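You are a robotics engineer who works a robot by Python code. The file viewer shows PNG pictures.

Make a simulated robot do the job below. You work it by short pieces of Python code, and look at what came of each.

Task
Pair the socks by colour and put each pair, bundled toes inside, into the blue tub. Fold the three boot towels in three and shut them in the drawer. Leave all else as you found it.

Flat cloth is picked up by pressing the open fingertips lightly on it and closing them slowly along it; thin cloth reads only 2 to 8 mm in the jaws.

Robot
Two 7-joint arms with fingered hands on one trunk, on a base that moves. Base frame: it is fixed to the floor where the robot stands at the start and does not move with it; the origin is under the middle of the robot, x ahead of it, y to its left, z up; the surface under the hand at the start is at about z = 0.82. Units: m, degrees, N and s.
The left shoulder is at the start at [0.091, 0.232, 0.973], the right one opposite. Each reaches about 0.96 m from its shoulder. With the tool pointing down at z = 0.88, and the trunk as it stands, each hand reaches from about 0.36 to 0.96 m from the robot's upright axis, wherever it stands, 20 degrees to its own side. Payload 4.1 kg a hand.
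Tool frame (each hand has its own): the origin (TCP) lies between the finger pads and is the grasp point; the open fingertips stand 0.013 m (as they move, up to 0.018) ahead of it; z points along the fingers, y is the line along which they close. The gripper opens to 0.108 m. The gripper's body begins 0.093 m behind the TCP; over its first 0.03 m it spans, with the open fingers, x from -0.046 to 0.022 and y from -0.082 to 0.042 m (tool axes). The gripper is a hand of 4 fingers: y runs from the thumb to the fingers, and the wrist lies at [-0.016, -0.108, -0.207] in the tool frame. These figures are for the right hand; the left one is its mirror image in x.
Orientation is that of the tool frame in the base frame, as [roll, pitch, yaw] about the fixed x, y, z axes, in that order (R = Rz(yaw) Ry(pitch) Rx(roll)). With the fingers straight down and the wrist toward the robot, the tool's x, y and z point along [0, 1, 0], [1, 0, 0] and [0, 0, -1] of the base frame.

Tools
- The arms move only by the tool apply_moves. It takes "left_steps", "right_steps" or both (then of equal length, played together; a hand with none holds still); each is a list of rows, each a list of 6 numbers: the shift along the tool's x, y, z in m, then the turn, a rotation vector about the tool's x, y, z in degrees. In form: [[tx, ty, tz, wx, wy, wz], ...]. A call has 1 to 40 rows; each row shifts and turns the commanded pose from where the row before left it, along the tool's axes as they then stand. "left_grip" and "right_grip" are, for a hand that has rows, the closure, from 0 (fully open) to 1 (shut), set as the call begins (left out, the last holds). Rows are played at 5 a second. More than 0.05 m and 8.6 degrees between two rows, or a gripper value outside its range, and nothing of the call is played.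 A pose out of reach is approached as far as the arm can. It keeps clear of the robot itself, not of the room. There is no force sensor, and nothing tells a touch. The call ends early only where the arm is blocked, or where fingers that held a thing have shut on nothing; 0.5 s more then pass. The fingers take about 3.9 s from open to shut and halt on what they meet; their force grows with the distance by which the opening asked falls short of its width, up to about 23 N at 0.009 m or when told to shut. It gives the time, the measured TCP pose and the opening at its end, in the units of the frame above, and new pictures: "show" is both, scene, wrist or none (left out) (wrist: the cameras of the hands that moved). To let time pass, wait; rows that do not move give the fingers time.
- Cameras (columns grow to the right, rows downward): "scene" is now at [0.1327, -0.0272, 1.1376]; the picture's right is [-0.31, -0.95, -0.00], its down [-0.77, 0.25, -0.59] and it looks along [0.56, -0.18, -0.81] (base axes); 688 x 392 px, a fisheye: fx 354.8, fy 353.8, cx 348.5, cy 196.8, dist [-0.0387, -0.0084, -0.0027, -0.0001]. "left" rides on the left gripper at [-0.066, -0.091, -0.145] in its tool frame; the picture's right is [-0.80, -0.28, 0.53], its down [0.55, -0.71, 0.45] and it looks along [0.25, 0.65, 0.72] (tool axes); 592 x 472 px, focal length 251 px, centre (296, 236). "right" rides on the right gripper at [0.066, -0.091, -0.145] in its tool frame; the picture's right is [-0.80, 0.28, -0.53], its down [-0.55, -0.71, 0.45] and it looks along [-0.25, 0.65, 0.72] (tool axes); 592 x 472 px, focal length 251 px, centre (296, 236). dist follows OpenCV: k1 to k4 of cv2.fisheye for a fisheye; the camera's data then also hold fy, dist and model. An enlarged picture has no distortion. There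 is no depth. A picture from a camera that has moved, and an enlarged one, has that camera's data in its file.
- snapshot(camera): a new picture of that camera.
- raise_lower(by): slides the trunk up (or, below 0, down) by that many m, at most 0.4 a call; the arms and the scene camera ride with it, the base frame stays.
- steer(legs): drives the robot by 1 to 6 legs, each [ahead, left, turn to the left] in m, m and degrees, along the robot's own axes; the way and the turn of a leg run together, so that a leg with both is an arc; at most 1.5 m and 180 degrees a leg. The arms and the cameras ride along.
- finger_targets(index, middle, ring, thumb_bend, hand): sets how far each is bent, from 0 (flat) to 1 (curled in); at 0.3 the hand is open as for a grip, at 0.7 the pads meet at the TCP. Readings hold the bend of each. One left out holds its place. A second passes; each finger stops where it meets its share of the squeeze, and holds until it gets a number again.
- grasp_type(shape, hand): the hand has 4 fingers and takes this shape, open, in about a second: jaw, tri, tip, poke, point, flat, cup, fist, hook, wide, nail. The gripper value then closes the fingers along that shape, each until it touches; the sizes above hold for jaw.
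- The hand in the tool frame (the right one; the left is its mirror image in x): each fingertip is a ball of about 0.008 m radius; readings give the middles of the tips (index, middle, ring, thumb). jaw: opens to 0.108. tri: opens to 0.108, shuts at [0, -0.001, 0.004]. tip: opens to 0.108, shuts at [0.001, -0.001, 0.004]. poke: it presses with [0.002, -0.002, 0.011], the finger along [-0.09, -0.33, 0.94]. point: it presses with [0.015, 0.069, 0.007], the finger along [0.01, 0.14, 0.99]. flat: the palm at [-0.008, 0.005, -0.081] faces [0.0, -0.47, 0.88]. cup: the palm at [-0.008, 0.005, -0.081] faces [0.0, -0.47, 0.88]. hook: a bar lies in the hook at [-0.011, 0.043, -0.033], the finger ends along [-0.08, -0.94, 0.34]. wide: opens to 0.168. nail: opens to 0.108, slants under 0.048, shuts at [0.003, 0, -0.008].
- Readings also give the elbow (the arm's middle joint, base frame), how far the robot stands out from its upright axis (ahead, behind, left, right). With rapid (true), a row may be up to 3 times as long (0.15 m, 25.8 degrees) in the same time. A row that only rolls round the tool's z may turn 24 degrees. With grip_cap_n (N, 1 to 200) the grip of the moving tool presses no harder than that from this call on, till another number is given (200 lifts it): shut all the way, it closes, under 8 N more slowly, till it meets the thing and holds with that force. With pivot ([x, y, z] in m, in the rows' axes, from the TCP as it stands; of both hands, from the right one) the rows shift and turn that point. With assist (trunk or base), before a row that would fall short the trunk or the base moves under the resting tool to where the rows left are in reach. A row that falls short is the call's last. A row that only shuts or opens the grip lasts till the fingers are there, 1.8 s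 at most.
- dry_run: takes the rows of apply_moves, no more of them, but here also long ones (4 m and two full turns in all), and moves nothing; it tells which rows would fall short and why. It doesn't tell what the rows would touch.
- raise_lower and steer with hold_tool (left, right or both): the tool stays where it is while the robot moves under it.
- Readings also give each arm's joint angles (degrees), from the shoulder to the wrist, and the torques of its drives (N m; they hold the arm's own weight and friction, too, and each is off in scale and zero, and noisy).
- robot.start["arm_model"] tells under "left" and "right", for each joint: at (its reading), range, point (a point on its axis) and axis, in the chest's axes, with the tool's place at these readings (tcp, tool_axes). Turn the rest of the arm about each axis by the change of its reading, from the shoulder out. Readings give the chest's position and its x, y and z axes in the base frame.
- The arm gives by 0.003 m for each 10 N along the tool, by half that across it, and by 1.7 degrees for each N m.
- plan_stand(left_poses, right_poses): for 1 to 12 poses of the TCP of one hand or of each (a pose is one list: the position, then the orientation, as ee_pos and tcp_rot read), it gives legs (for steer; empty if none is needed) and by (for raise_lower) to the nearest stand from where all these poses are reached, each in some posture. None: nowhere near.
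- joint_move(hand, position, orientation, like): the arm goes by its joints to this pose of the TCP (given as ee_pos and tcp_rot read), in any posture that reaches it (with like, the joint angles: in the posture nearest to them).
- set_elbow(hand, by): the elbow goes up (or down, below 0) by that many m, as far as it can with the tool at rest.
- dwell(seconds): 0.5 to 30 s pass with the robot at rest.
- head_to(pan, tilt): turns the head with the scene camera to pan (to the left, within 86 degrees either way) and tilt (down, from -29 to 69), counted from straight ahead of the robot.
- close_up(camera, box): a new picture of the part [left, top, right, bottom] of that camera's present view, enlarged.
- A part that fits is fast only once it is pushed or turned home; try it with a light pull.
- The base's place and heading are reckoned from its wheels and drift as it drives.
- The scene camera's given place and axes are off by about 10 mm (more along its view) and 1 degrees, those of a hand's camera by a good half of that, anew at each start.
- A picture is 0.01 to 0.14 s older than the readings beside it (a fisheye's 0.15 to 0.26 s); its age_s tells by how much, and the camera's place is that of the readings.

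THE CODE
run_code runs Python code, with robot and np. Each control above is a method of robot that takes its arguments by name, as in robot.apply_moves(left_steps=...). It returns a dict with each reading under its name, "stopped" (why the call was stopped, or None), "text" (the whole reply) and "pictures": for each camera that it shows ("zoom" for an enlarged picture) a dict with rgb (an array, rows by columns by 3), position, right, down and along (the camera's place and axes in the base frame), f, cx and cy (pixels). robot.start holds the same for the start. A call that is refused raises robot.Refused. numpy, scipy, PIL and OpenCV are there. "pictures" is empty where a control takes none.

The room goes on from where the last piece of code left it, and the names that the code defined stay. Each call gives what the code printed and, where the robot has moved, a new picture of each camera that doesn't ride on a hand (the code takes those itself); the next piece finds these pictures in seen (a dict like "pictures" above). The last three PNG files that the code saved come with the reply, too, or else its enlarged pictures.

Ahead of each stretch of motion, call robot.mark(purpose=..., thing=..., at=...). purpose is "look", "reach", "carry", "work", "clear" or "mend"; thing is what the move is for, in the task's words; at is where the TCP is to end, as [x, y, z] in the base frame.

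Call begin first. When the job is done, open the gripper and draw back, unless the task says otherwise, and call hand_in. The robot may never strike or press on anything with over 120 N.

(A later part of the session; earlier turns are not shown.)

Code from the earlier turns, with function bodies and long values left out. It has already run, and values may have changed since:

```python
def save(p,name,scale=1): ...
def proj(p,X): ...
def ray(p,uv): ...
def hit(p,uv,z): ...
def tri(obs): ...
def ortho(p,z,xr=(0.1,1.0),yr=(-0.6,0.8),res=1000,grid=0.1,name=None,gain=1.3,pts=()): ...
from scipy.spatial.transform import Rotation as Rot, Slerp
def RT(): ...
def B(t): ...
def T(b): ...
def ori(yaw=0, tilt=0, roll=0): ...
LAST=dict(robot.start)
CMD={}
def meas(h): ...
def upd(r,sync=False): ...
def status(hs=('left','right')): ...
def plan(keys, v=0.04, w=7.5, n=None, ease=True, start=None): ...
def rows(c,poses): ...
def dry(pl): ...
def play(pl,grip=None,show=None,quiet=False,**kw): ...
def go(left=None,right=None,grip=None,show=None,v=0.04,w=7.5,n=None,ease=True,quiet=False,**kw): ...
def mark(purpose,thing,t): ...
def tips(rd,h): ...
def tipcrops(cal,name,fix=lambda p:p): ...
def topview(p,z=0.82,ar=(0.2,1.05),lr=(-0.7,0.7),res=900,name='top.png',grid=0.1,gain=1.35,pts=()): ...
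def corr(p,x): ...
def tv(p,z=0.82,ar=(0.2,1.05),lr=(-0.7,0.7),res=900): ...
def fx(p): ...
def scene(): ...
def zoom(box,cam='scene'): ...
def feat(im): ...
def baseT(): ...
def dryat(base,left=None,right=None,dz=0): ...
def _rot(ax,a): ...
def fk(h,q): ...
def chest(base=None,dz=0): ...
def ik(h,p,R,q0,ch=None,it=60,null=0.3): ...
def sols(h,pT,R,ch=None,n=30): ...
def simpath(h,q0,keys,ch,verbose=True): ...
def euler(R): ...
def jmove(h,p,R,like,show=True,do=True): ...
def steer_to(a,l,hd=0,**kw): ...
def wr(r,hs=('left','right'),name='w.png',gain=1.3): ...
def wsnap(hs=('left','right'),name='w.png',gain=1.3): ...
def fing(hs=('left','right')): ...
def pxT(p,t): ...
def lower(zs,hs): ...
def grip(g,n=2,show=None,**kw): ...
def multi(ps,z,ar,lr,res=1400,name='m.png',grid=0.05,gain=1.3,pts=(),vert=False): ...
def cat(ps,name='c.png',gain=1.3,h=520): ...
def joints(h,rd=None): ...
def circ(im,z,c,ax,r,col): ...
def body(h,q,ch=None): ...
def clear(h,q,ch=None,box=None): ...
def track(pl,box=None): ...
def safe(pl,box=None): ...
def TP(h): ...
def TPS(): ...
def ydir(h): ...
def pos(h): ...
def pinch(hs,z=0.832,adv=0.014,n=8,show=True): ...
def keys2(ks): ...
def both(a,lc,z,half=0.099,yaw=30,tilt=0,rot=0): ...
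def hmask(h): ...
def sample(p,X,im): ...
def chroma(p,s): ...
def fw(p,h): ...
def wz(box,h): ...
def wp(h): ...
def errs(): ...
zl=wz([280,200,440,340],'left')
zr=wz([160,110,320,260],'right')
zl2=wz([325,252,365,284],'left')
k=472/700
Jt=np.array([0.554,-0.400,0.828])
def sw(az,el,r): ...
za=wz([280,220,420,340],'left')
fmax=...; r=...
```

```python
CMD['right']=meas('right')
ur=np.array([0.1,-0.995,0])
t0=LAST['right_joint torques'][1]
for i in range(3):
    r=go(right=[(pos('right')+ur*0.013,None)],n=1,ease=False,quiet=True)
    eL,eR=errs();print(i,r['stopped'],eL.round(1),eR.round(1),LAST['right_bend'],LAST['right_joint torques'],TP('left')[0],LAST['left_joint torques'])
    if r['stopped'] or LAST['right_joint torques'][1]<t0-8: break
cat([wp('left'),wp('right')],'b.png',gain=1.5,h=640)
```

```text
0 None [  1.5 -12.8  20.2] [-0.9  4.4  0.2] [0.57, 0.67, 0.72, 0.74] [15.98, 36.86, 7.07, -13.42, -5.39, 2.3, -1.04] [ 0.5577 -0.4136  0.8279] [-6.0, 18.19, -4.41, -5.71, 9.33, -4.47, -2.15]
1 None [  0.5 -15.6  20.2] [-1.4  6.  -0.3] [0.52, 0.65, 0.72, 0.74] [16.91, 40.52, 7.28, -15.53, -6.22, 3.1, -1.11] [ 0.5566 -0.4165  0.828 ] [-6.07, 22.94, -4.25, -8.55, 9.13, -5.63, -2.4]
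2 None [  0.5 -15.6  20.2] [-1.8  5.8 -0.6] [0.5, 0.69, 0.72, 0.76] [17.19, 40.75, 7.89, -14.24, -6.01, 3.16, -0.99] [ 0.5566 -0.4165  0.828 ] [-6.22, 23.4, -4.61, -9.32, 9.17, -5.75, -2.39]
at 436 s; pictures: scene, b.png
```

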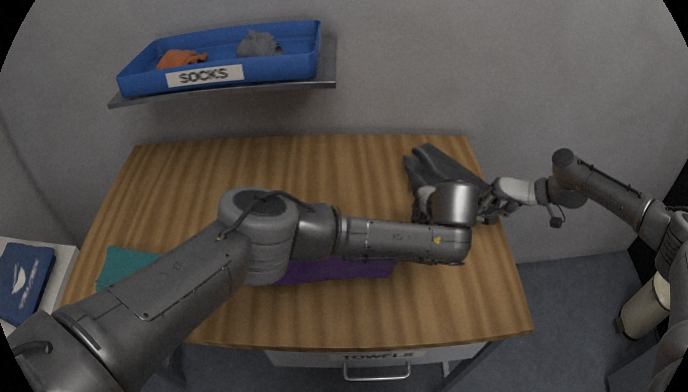

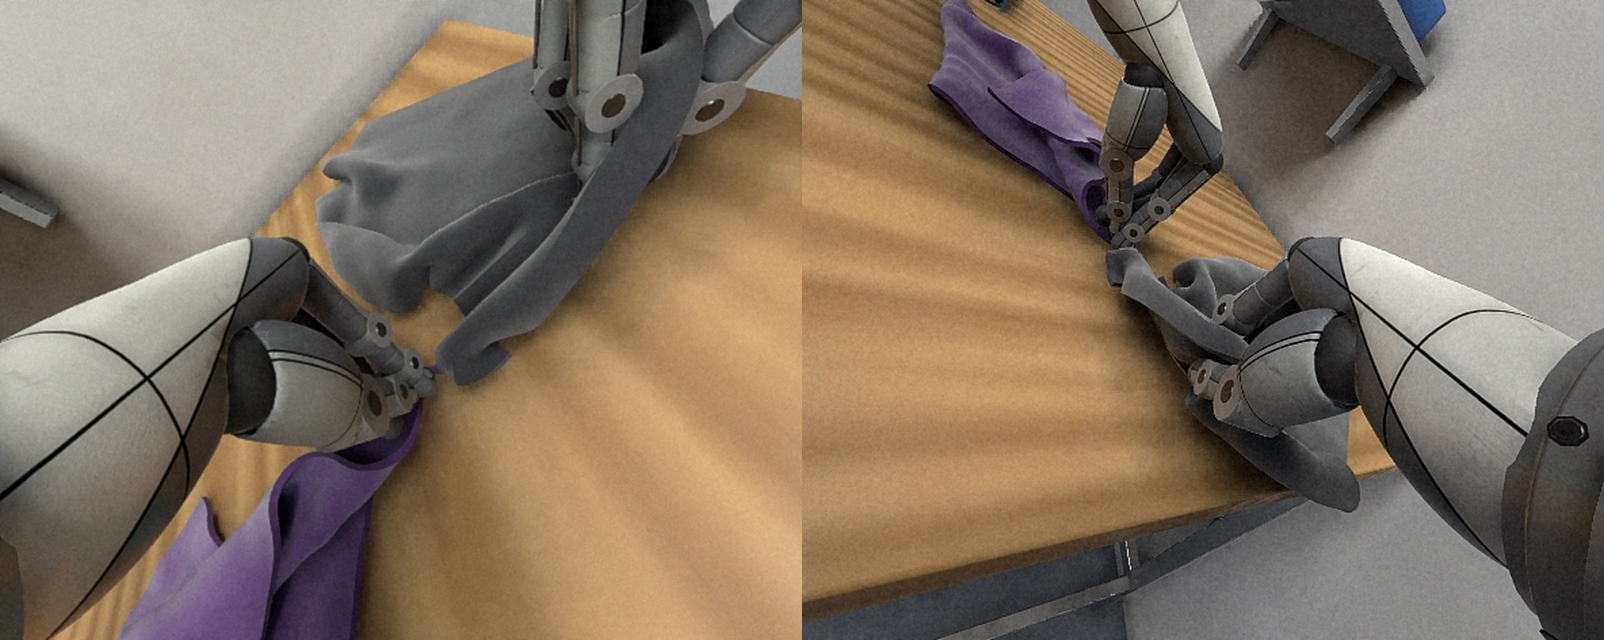

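```python
mark('mend','ease off the snag',(0.535,-0.36,0.885))
go(left=[((0.551,-0.394,0.824),None),((0.553,-0.398,0.845),None),((0.535,-0.36,0.885),ori(0))],right=[(pos('right')-ur*0.045,None),(pos('right')-ur*0.052,None),(pos('right')-ur*0.052,None)],v=0.025)
CMD['right']=meas('right');print(pos('right'),LAST['right_joint torques'],LAST['right_bend'])
cat([wp('left'),wp('right')],'b.png',gain=1.5,h=640)
cat([wz([310,190,420,280],'left'),wz([190,150,300,250],'right')],'a.png',gain=2.2,h=700)
```

```text
t 438.3 stopped None
  left T [ 0.5349 -0.3611  0.8841] err mm [-0.1 -1.1 -0.9] deg 0.4 w 0.0 elbowT [ 0.34 -0.02  1.17] q [73.5, 11.5, -91.3, 84.8, 34.6, -75.8, 101.4]
  right T [ 0.5708 -0.5281  0.8434] err mm [  1.3 -11.4  -0.7] deg 0.8 w 0.0 elbowT [ 0.21 -0.75  1.19] q [49.9, 62.3, -68.0, 80.7, 131.9, -30.7, -67.3]
[ 0.5708 -0.5281  0.8434] [19.34, 13.24, 8.41, 1.24, -0.11, 0.35, -0.08] [0.57, 0.71, 0.72, 0.77]
at 438 s; pictures: scene, b.png, a.png
```

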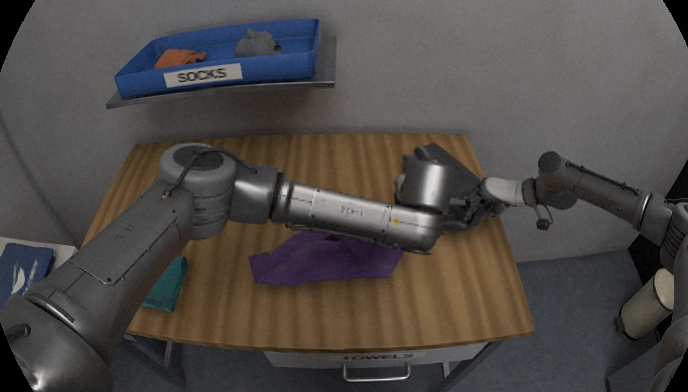

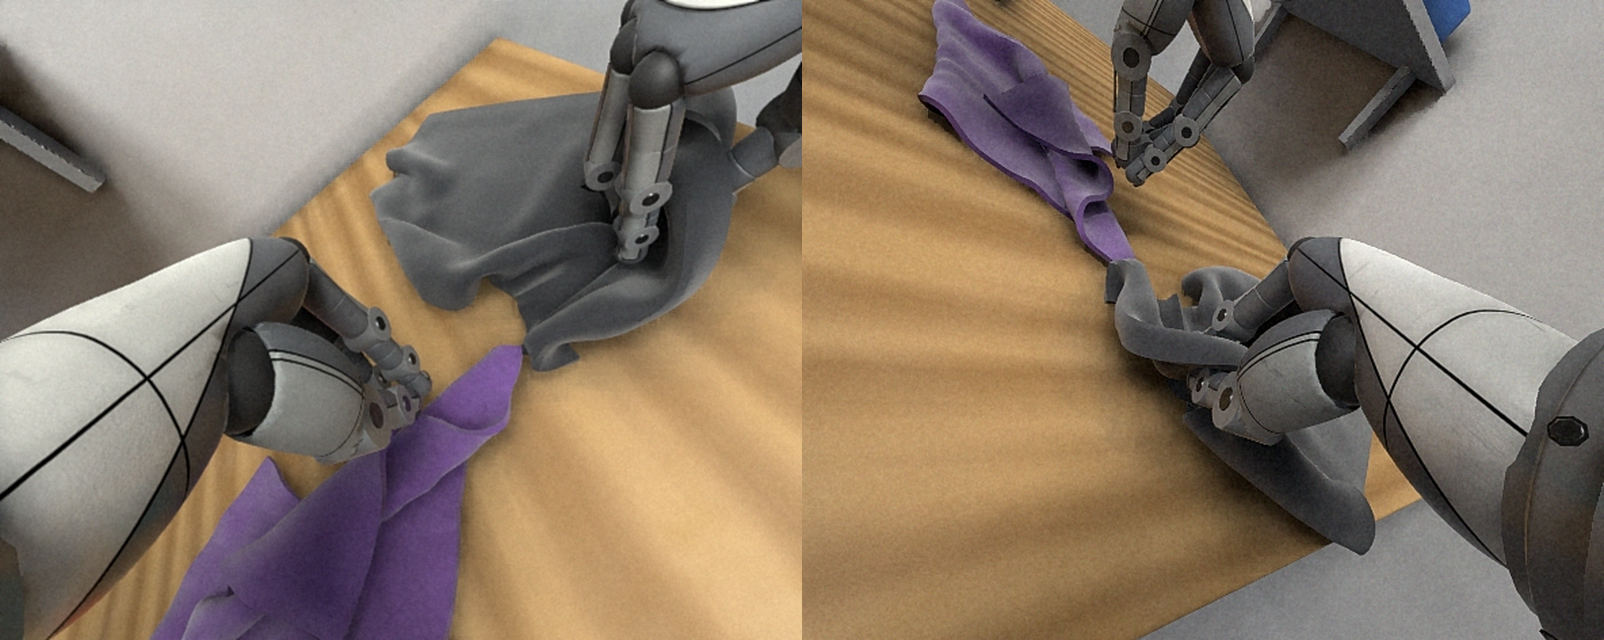

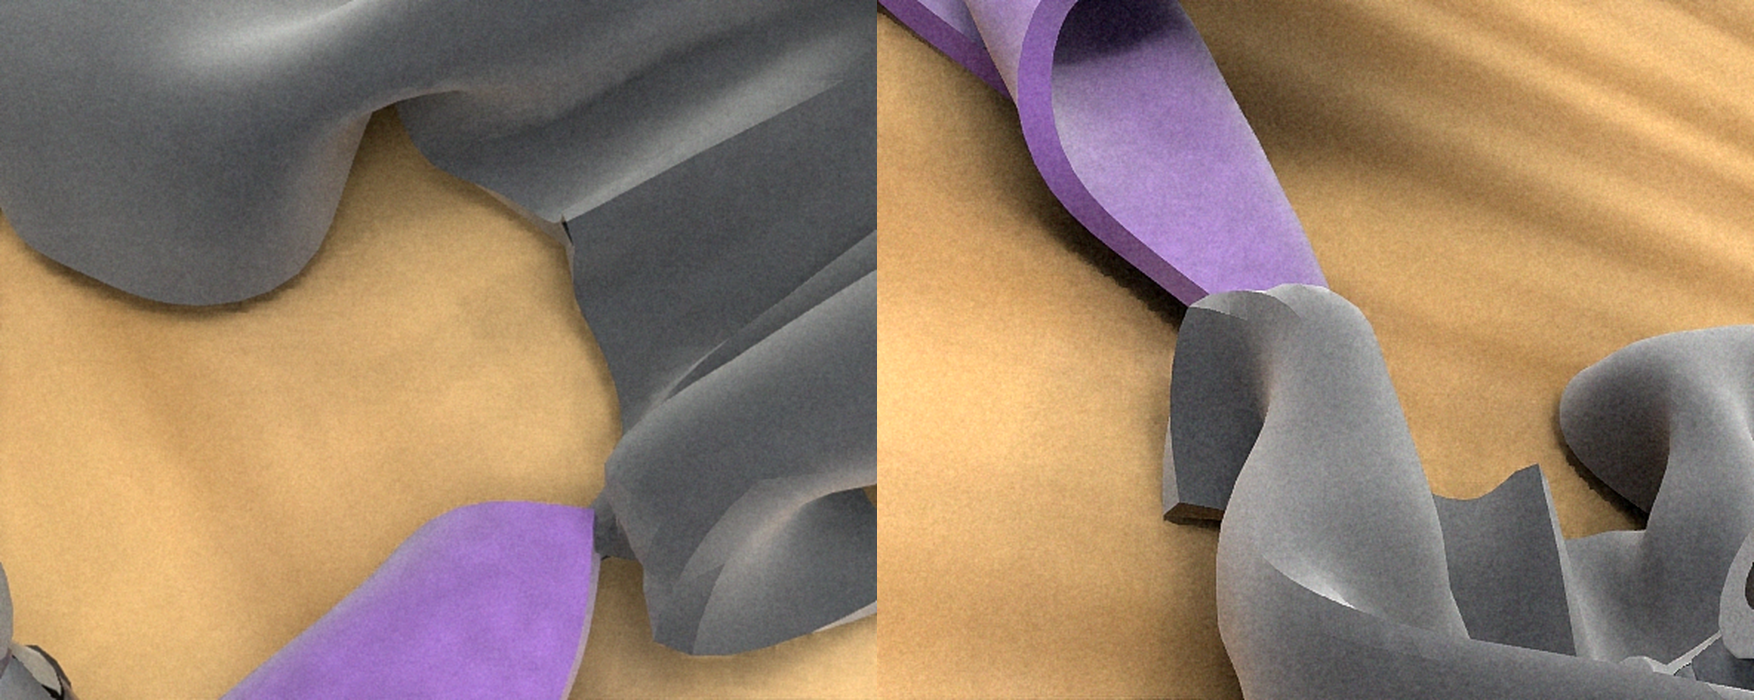

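```python
mark('reach','purple towel: its free corners',(0.42,0.06,1.0))
pl=plan({'left':[((0.48,-0.2,0.96),ori(-15)),((0.42,0.06,1.0),ori(-45))]})
if safe(pl): play(pl,grip={'left':0.5})
s=scene(); l=wp('left'); r_=wp('right')
z3=fx(zoom([240,190,430,320]));z4=fx(zoom([380,125,530,255]))
cat([z3,z4],'a.png',gain=1.8,h=900)
cat([l,r_],'b.png',gain=1.5,h=640)
multi([s],0.83,(0.3,0.92),(-0.65,0.2),res=1700,name='m.png',gain=1.7)
```

```text
track left {'shelf': 0.135, 'wall': 0.332} err 0.0 end q [  77.   88. -102.  132.   58.  -25.   32.]
dry: ['every row is in reach'] rows 13
t 442.1 stopped None
  left T [0.4204 0.0588 1.0002] err mm [ 0.4 -1.2  0.2] deg 0.3 w 0.0547 elbowT [0.13 0.36 1.36] q [78.8, 87.8, -103.9, 131.9, 56.5, -24.9, 33.0]
at 442 s; pictures: scene, a.png, b.png, m.png
```

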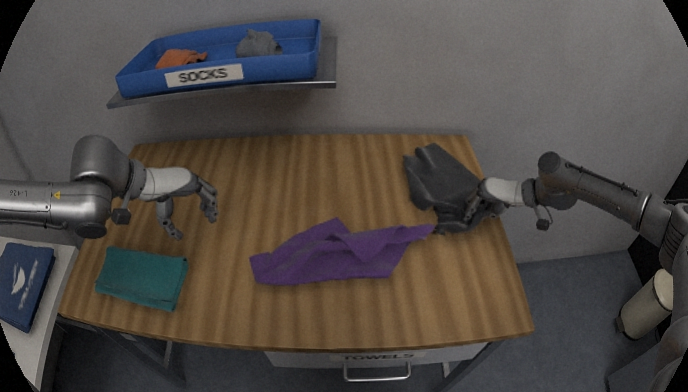

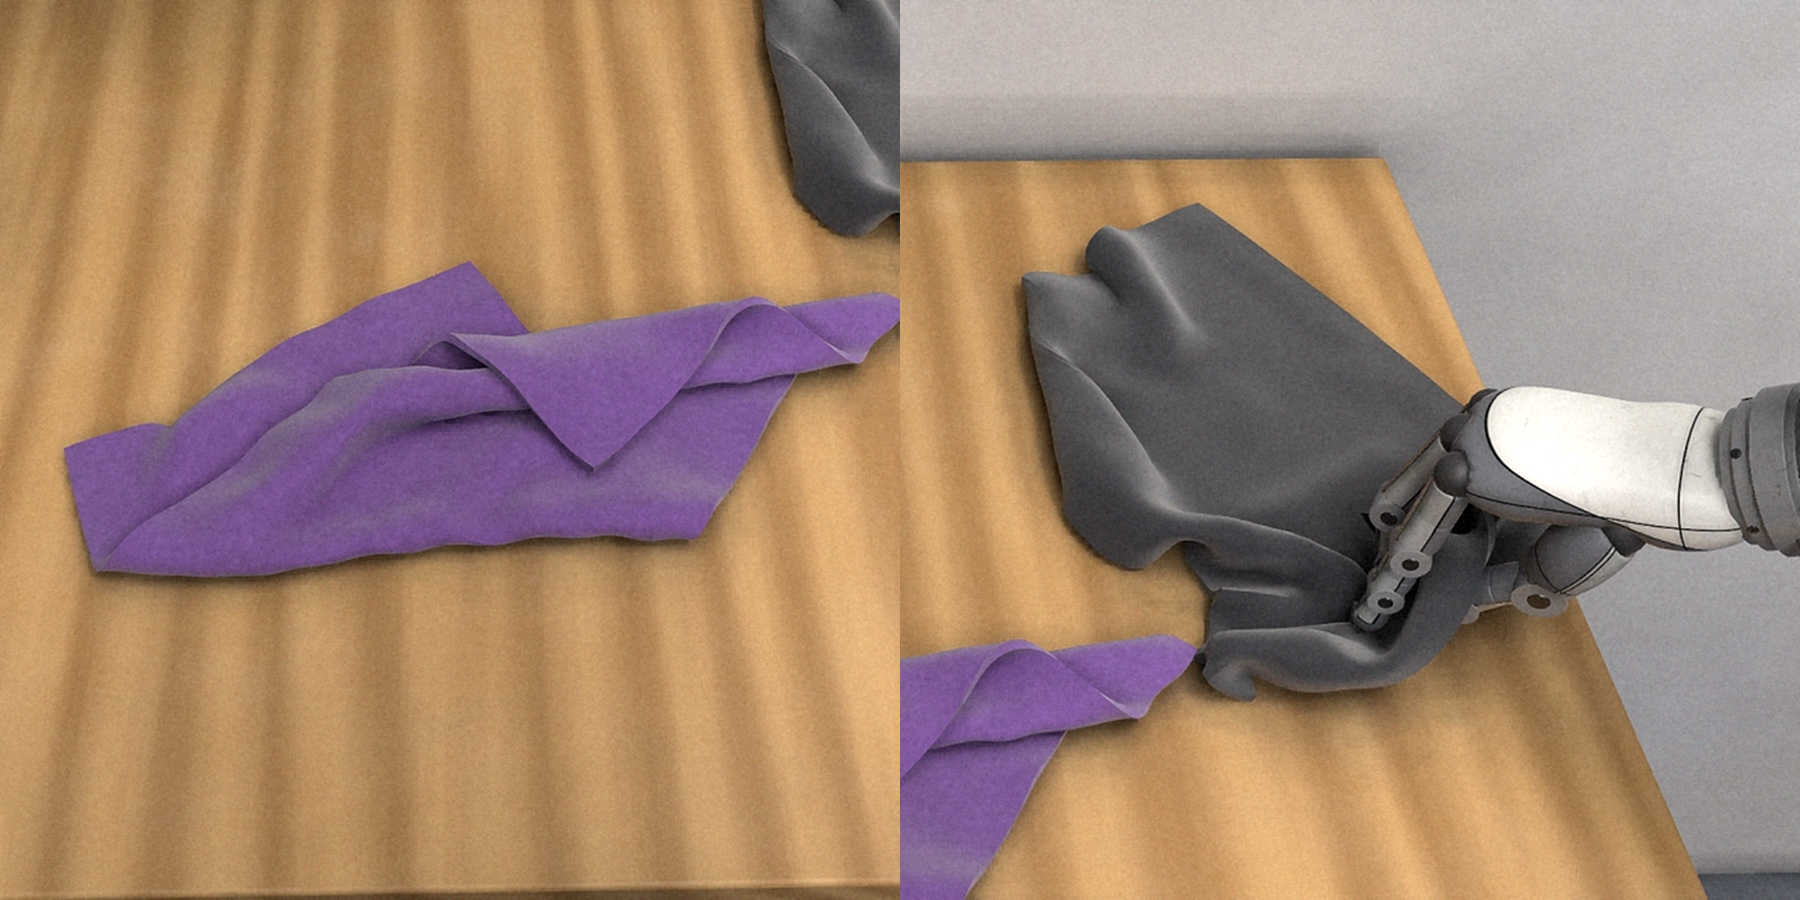

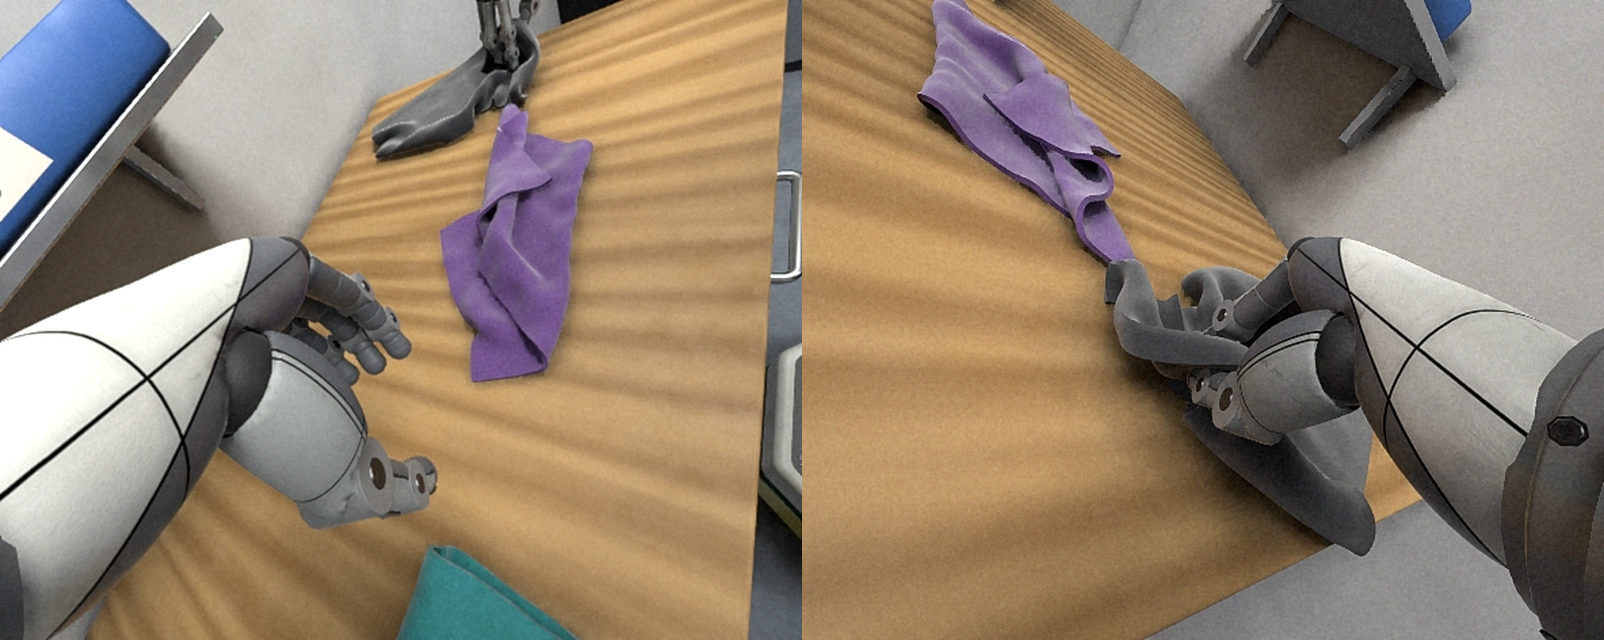

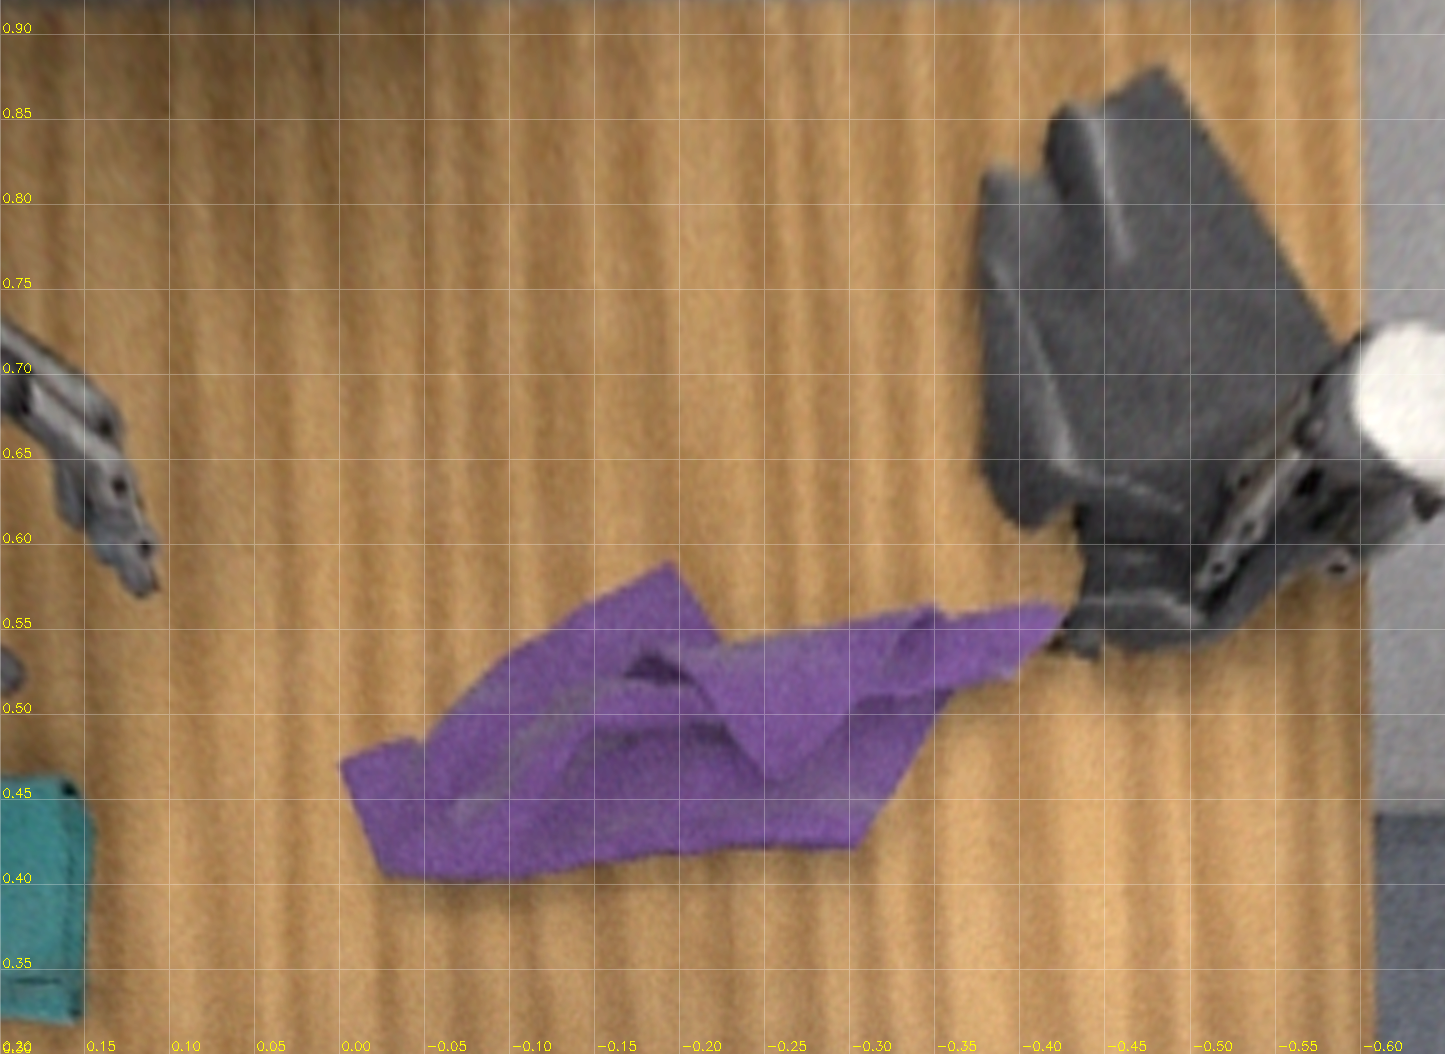

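```python
z4=fx(zoom([395,138,465,208]));z5=fx(zoom([415,185,485,245]))
cat([z4,z5],'a.png',gain=2.3,h=900)
cat([wz([200,170,480,440],'right'),wz([265,20,410,130],'left')],'b.png',gain=2.2,h=760)
```

```text
at 442 s; pictures: a.png, b.png
```

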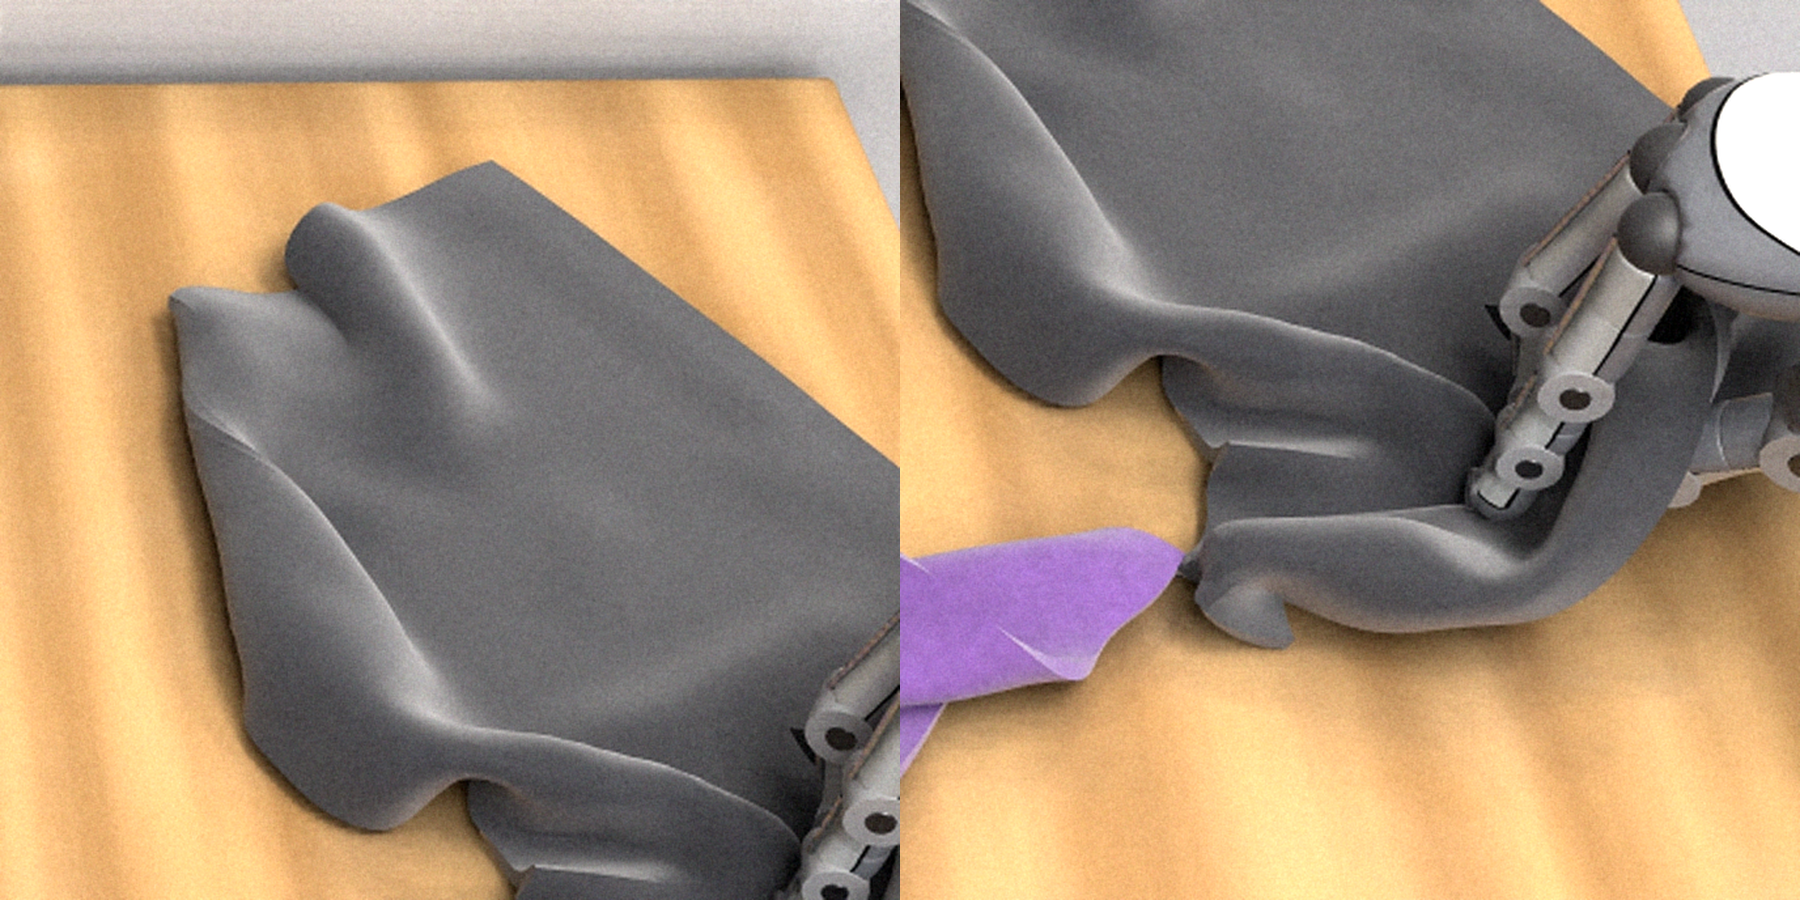

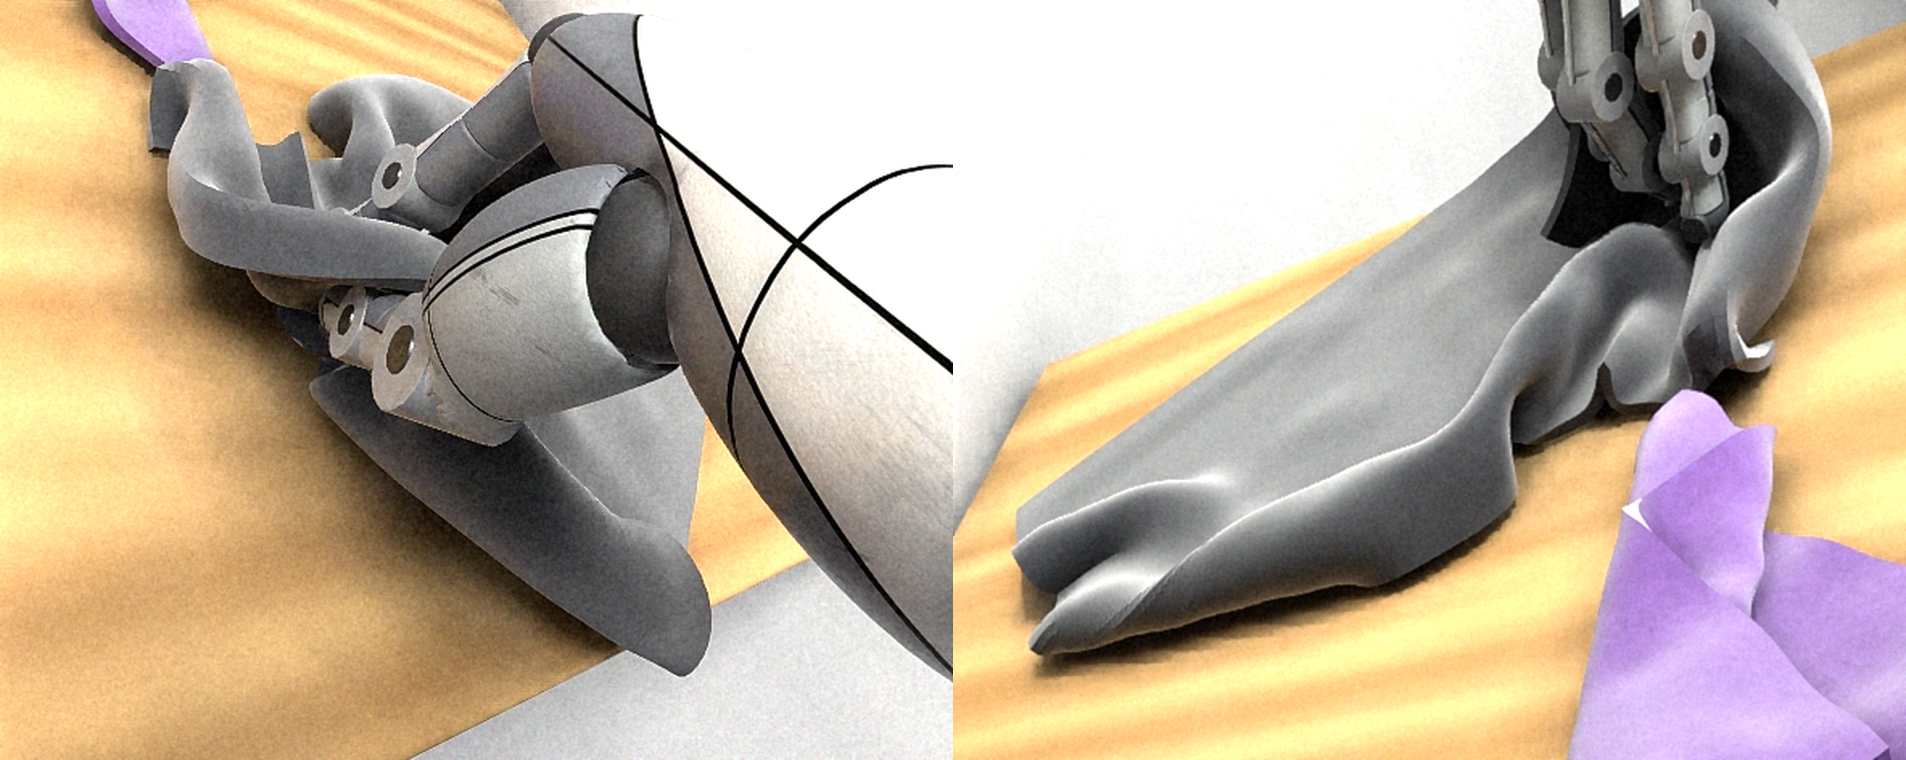

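```python
mark('carry','grey towel: bring its free end within reach',(0.40,-0.485,0.85))
pl=plan({'right':[((0.53,-0.51,0.855),ori(57,10)),((0.40,-0.485,0.85),ori(50,4))]},v=0.035)
if safe(pl):
    play(pl)
    mark('clear','grey towel',(0.42,-0.47,0.95))
    grip({'right':0.45},n=2)
    go(right=[((0.402,-0.487,0.90),None),((0.42,-0.47,0.96),ori(40,4))],v=0.03)
s=scene(); l=wp('left'); r_=wp('right')
cat([l,r_],'b.png',gain=1.6,h=640)
multi([s],0.825,(0.25,0.85),(-0.65,0.2),res=1700,name='m.png',gain=1.7)
```

```text
track right {'shelf': 0.328, 'wall': 0.313} err 0.0 end q [  96.   58. -145.  121.  140.   26.  -44.]
dry: ['every row is in reach'] rows 7
t 444.8 stopped None
  right T [ 0.4005 -0.4845  0.849 ] err mm [ 0.5  0.5 -1. ] deg 0.6 w 0.0 elbowT [ 0.29 -0.68  1.38] q [96.3, 58.1, -144.2, 121.3, 142.8, 25.0, -46.9]
t 445.9 stopped None
  right T [ 0.4004 -0.4847  0.8489] err mm [ 0.4  0.3 -1.1] deg 0.6 w 0.0595 elbowT [ 0.29 -0.68  1.38] q [96.4, 58.0, -144.3, 121.3, 142.8, 25.0, -46.9]
t 447.9 stopped None
  right T [ 0.4217 -0.4692  0.9565] err mm [ 1.7  0.8 -3.5] deg 0.7 w 0.0595 elbowT [ 0.26 -0.66  1.47] q [114.4, 60.7, -146.9, 127.5, 164.2, 22.5, -50.4]
at 448 s; pictures: scene, b.png, m.png
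```

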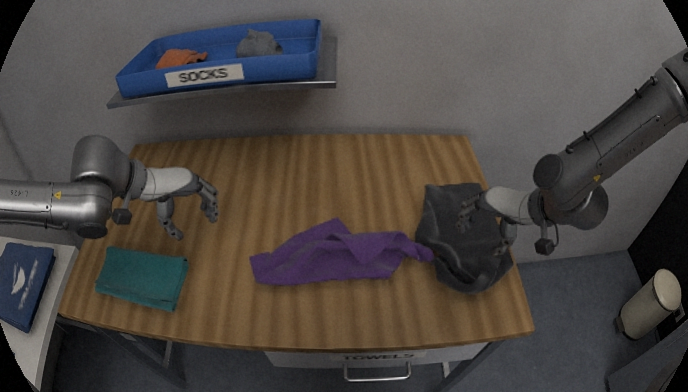

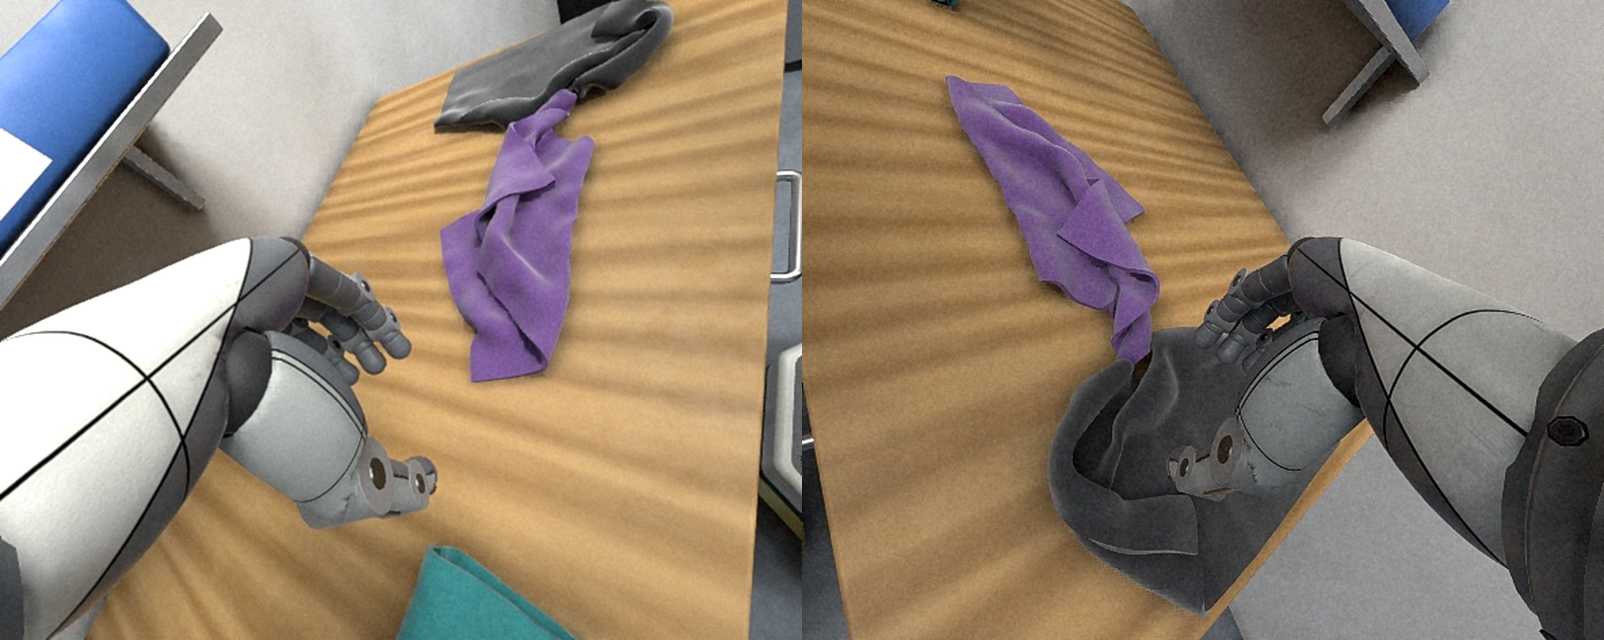

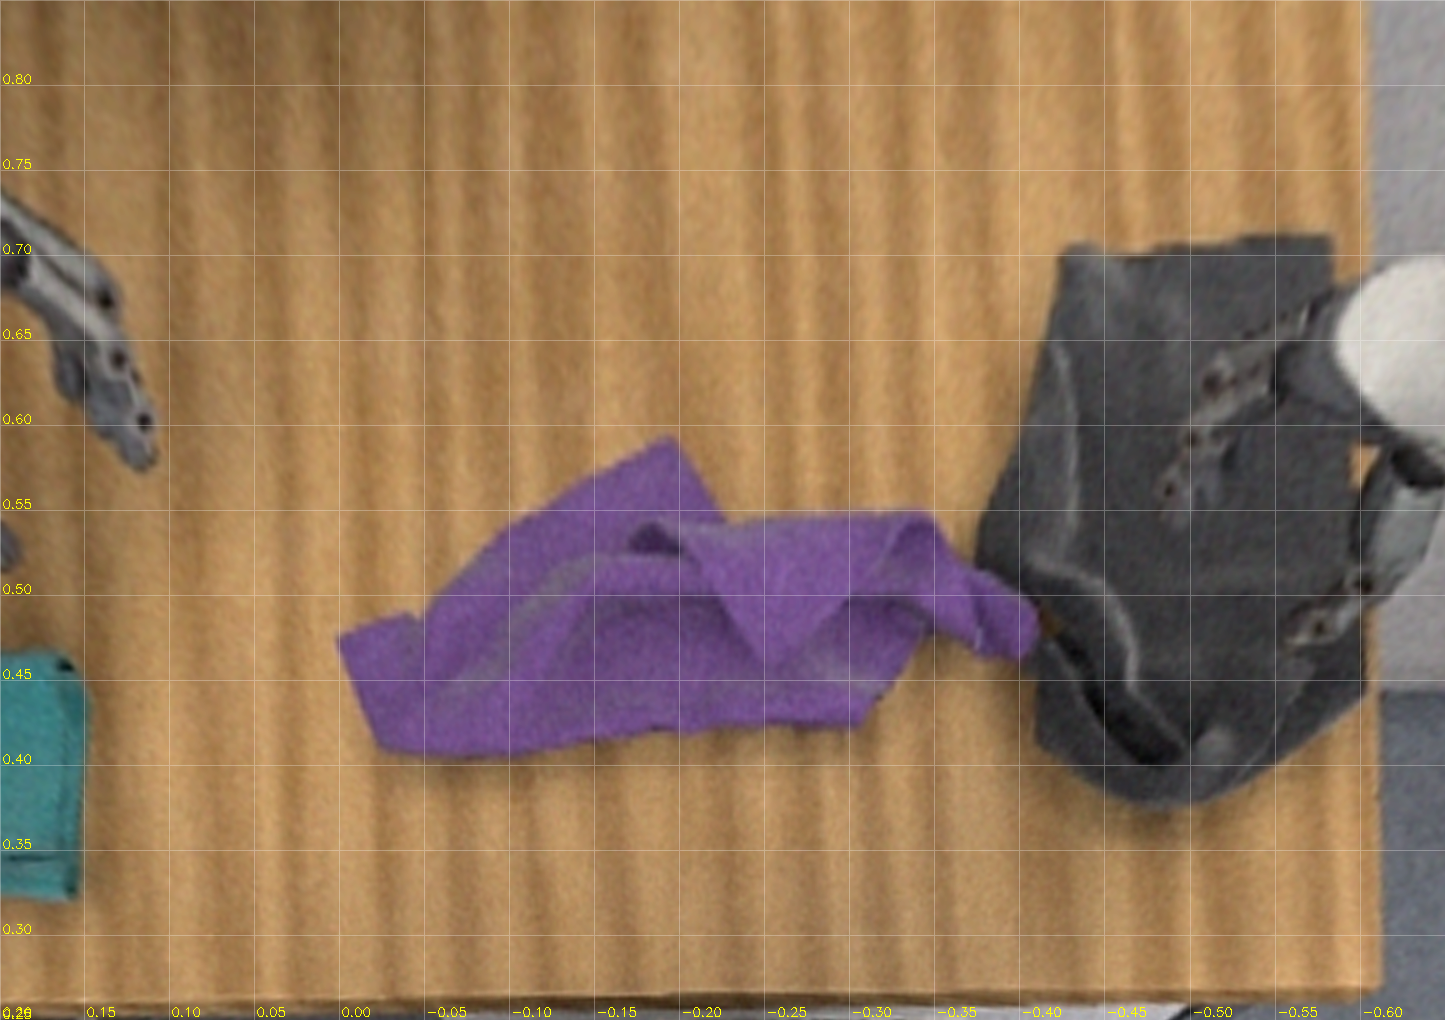

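```python
def lori(psi,th,tau):
    Z=Rot.from_euler('z',th+180,degrees=True).as_matrix()
    return RT()@Z@Rot.from_euler('y',-tau,degrees=True).as_matrix()@Z.T@RT().T@ori(psi)
def lane(O,th,side):
    e=np.array([np.cos(np.radians(th)),np.sin(np.radians(th)),0]);n=side*np.array([-e[1],e[0],0])
    return lambda s,c,z:np.r_[O[0],O[1],z]+e*s+n*c
th=75;Op=(0.535,-0.26);LP=lane(Op,th,1)
seq=[(0.09,1.20,0),(0.005,1.222,0),(0.016,1.20,0),(0.108,1.115,0),(0.273,0.955,0),(0.223,0.94,-6),(0.181,0.895,-14),(0.183,0.845,-18)]
for psiL,psiR in((-88,55),):
    kl=[((0.42,0.06,1.0),ori(-45)),((0.472,-0.026,0.9),ori(-150)),((0.472,-0.026,0.832),ori(-150)),((0.42,-0.05,1.0),ori(-120))]+[(LP(s_,0.217,z),lori(psiL,th,t)) for s_,z,t in seq]
    kr=[((0.571,-0.175,0.9),ori(12)),((0.571,-0.175,0.832),ori(12)),((0.57,-0.17,1.0),ori(30))]+[(LP(s_,0.027,z),lori(psiR,th,t)) for s_,z,t in seq]
    ol=simpath('left',LAST['left_joint angles'],kl,None)
    orr=simpath('right',[55,15,-70,80,25,-75,0],kr,None)
    print([clear('left',o[0]) ['shelf'] for o in ol]);print([clear('right',o[0])['shelf'] for o in orr])
```

```text
left worst 0.0 margin 6
     [ 51.  86. -68. 132.  65. -38.  23.] 0.0 [0.11 0.37 1.29]
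     [  64.   45.  -69.   83.  114.  -90. -103.] 0.0 [0.3 0.2 1.2]
     [  61.   40.  -72.   76.  110.  -87. -109.] 0.0 [0.3  0.18 1.16]
     [ 63.  60. -61. 110. 116. -73. -65.] 0.0 [0.25 0.28 1.24]
     [ 78.  70. -51. 134. 112. -62.  -6.] 0.0 [0.23 0.3  1.35]
     [ 85.  59. -52. 135. 105. -63.   9.] 0.0 [0.28 0.24 1.36]
     [ 82.  60. -53. 136. 103. -62.   8.] 0.0 [0.28 0.25 1.34]
     [ 67.  70. -53. 137. 102. -59.  -9.] 0.0 [0.21 0.32 1.3 ]
     [ 44.  77. -54. 119. 106. -55. -48.] 0.0 [0.13 0.36 1.24]
     [ 45.  71. -57. 127.  88. -56. -31.] 0.0 [0.16 0.35 1.21]
     [ 45.  62. -64. 129.  68. -61. -17.] 0.0 [0.19 0.31 1.17]
     [ 42.  58. -69. 125.  59. -61. -16.] 0.0 [0.19 0.3  1.14]
right worst 0.0 margin 29
     [ 57.  21. -69.  90.  25. -74.  69.] 0.0 [ 0.31 -0.51  1.09]
     [ 53.  19. -73.  82.  21. -66.  71.] 0.0 [ 0.29 -0.5   1.07]
     [ 67.  29. -68.  99.  43. -69.  55.] 0.0 [ 0.34 -0.55  1.17]
     [ 86.  39. -60. 104.  78. -69.  30.] 0.0 [ 0.35 -0.57  1.32]
     [ 86.  53. -60. 113.  85. -67.  27.] 0.0 [ 0.32 -0.65  1.35]
     [ 86.  52. -63. 113.  83. -64.  29.] 0.0 [ 0.32 -0.64  1.34]
     [ 83.  37. -71. 104.  71. -59.  33.] 0.0 [ 0.35 -0.56  1.29]
     [ 79.   6. -78.  65.  63. -47.  26.] 0.0 [ 0.35 -0.38  1.2 ]
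     [ 70.  16. -75.  79.  53. -44.  31.] 0.0 [ 0.35 -0.45  1.16]
     [ 58.  21. -72.  85.  43. -36.  30.] 0.0 [ 0.31 -0.51  1.1 ]
     [ 52.  18. -71.  78.  41. -28.  26.] 0.0 [ 0.29 -0.5   1.06]
[np.float64(0.188), np.float64(0.041), np.float64(0.06), np.float64(0.131), np.float64(0.274), np.float64(0.3), np.float64(0.293), np.float64(0.259), np.float64(0.215), np.float64(0.233), np.float64(0.252), np.float64(0.258)]
[np.float64(0.108), np.float64(0.155), np.float64(0.04), np.float64(0.081), np.float64(0.111), np.float64(0.099), np.float64(0.069), np.float64(0.06), np.float64(0.08), np.float64(0.122), np.float64(0.157)]
at 448 s; pictures: none, as the robot has not moved
```

```python
like=[57,21,-69,90,25,-74,69]
pts=jmove('right',(0.565,-0.18,0.905),ori(14,4),like,do=False);print(pts.round(3))
q1,_,_=ik('right',B((0.565,-0.18,0.905)),ori(14,4),like,None,80,0.05);q0=np.array(LAST['right_joint angles'])
cl=[clear('right',q0+(q1-q0)*s_) for s_ in np.linspace(0,1,9)];print(min(c['shelf'] for c in cl))
if pts[:,2].min()>0.865 and min(c['shelf'] for c in cl)>0.04:
    mark('reach','purple towel: its two free corners',(0.565,-0.18,0.905))
    jmove('right',(0.565,-0.18,0.905),ori(14,4),like)
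    pl=plan({'left':[((0.44,0.02,0.93),ori(-105)),((0.468,-0.024,0.885),ori(-152,4))],'right':[((0.567,-0.179,0.895),None),((0.569,-0.177,0.885),None)]})
    if safe(pl): play(pl,grip={'left':0.62,'right':0.62})
l=wp('left'); r_=wp('right')
cat([l,r_],'b.png',gain=1.6,h=640)
multi([l,r_],0.825,(0.38,0.65),(-0.28,0.06),res=2600,name='m.png',gain=1.6)
```

```text
right [ 55.  24. -70.  94.  21. -72.  71.] 0.0 box [ 0.38 -0.47  0.87] [ 0.57 -0.16  0.96]
[[ 0.419 -0.468  0.959]
 [ 0.409 -0.387  0.939]
 [ 0.391 -0.328  0.918]
 [ 0.383 -0.283  0.898]
 [ 0.392 -0.244  0.881]
 [ 0.42  -0.207  0.872]
 [ 0.462 -0.176  0.874]
 [ 0.514 -0.164  0.887]
 [ 0.565 -0.18   0.905]]
0.109
right [ 55.  24. -70.  94.  21. -72.  71.] 0.0 box [ 0.38 -0.47  0.87] [ 0.57 -0.16  0.96]
t 451.7 stopped None
  right T [ 0.5651 -0.1801  0.9052] err mm [ 0.1 -0.1  0.2] deg 0.1 w 0.0595 elbowT [ 0.3  -0.53  1.08] q [53.6, 23.0, -67.8, 95.0, 19.7, -73.2, 69.0]
track left {'shelf': 0.032, 'wall': 0.288} err 0.0 end q [  72.   43.  -84.   76.  126.  -85. -113.]
track right {'shelf': 0.109, 'wall': 0.292} err 0.0 end q [ 53.  22. -69.  91.  19. -70.  69.]
dry: ['every row is in reach'] rows 16
t 455.3 stopped None
  left T [ 0.4682 -0.025   0.8842] err mm [ 0.2 -1.  -0.8] deg 0.3 w 0.0398 elbowT [0.32 0.18 1.24] q [73.6, 43.7, -86.7, 76.9, 127.6, -83.8, -114.2]
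  right T [ 0.5692 -0.1772  0.8852] err mm [ 0.2 -0.2  0.2] deg 0.1 w 0.0418 elbowT [ 0.29 -0.52  1.07] q [52.6, 21.7, -68.7, 91.7, 18.1, -70.7, 69.0]
at 455 s; pictures: scene, b.png, m.png
```

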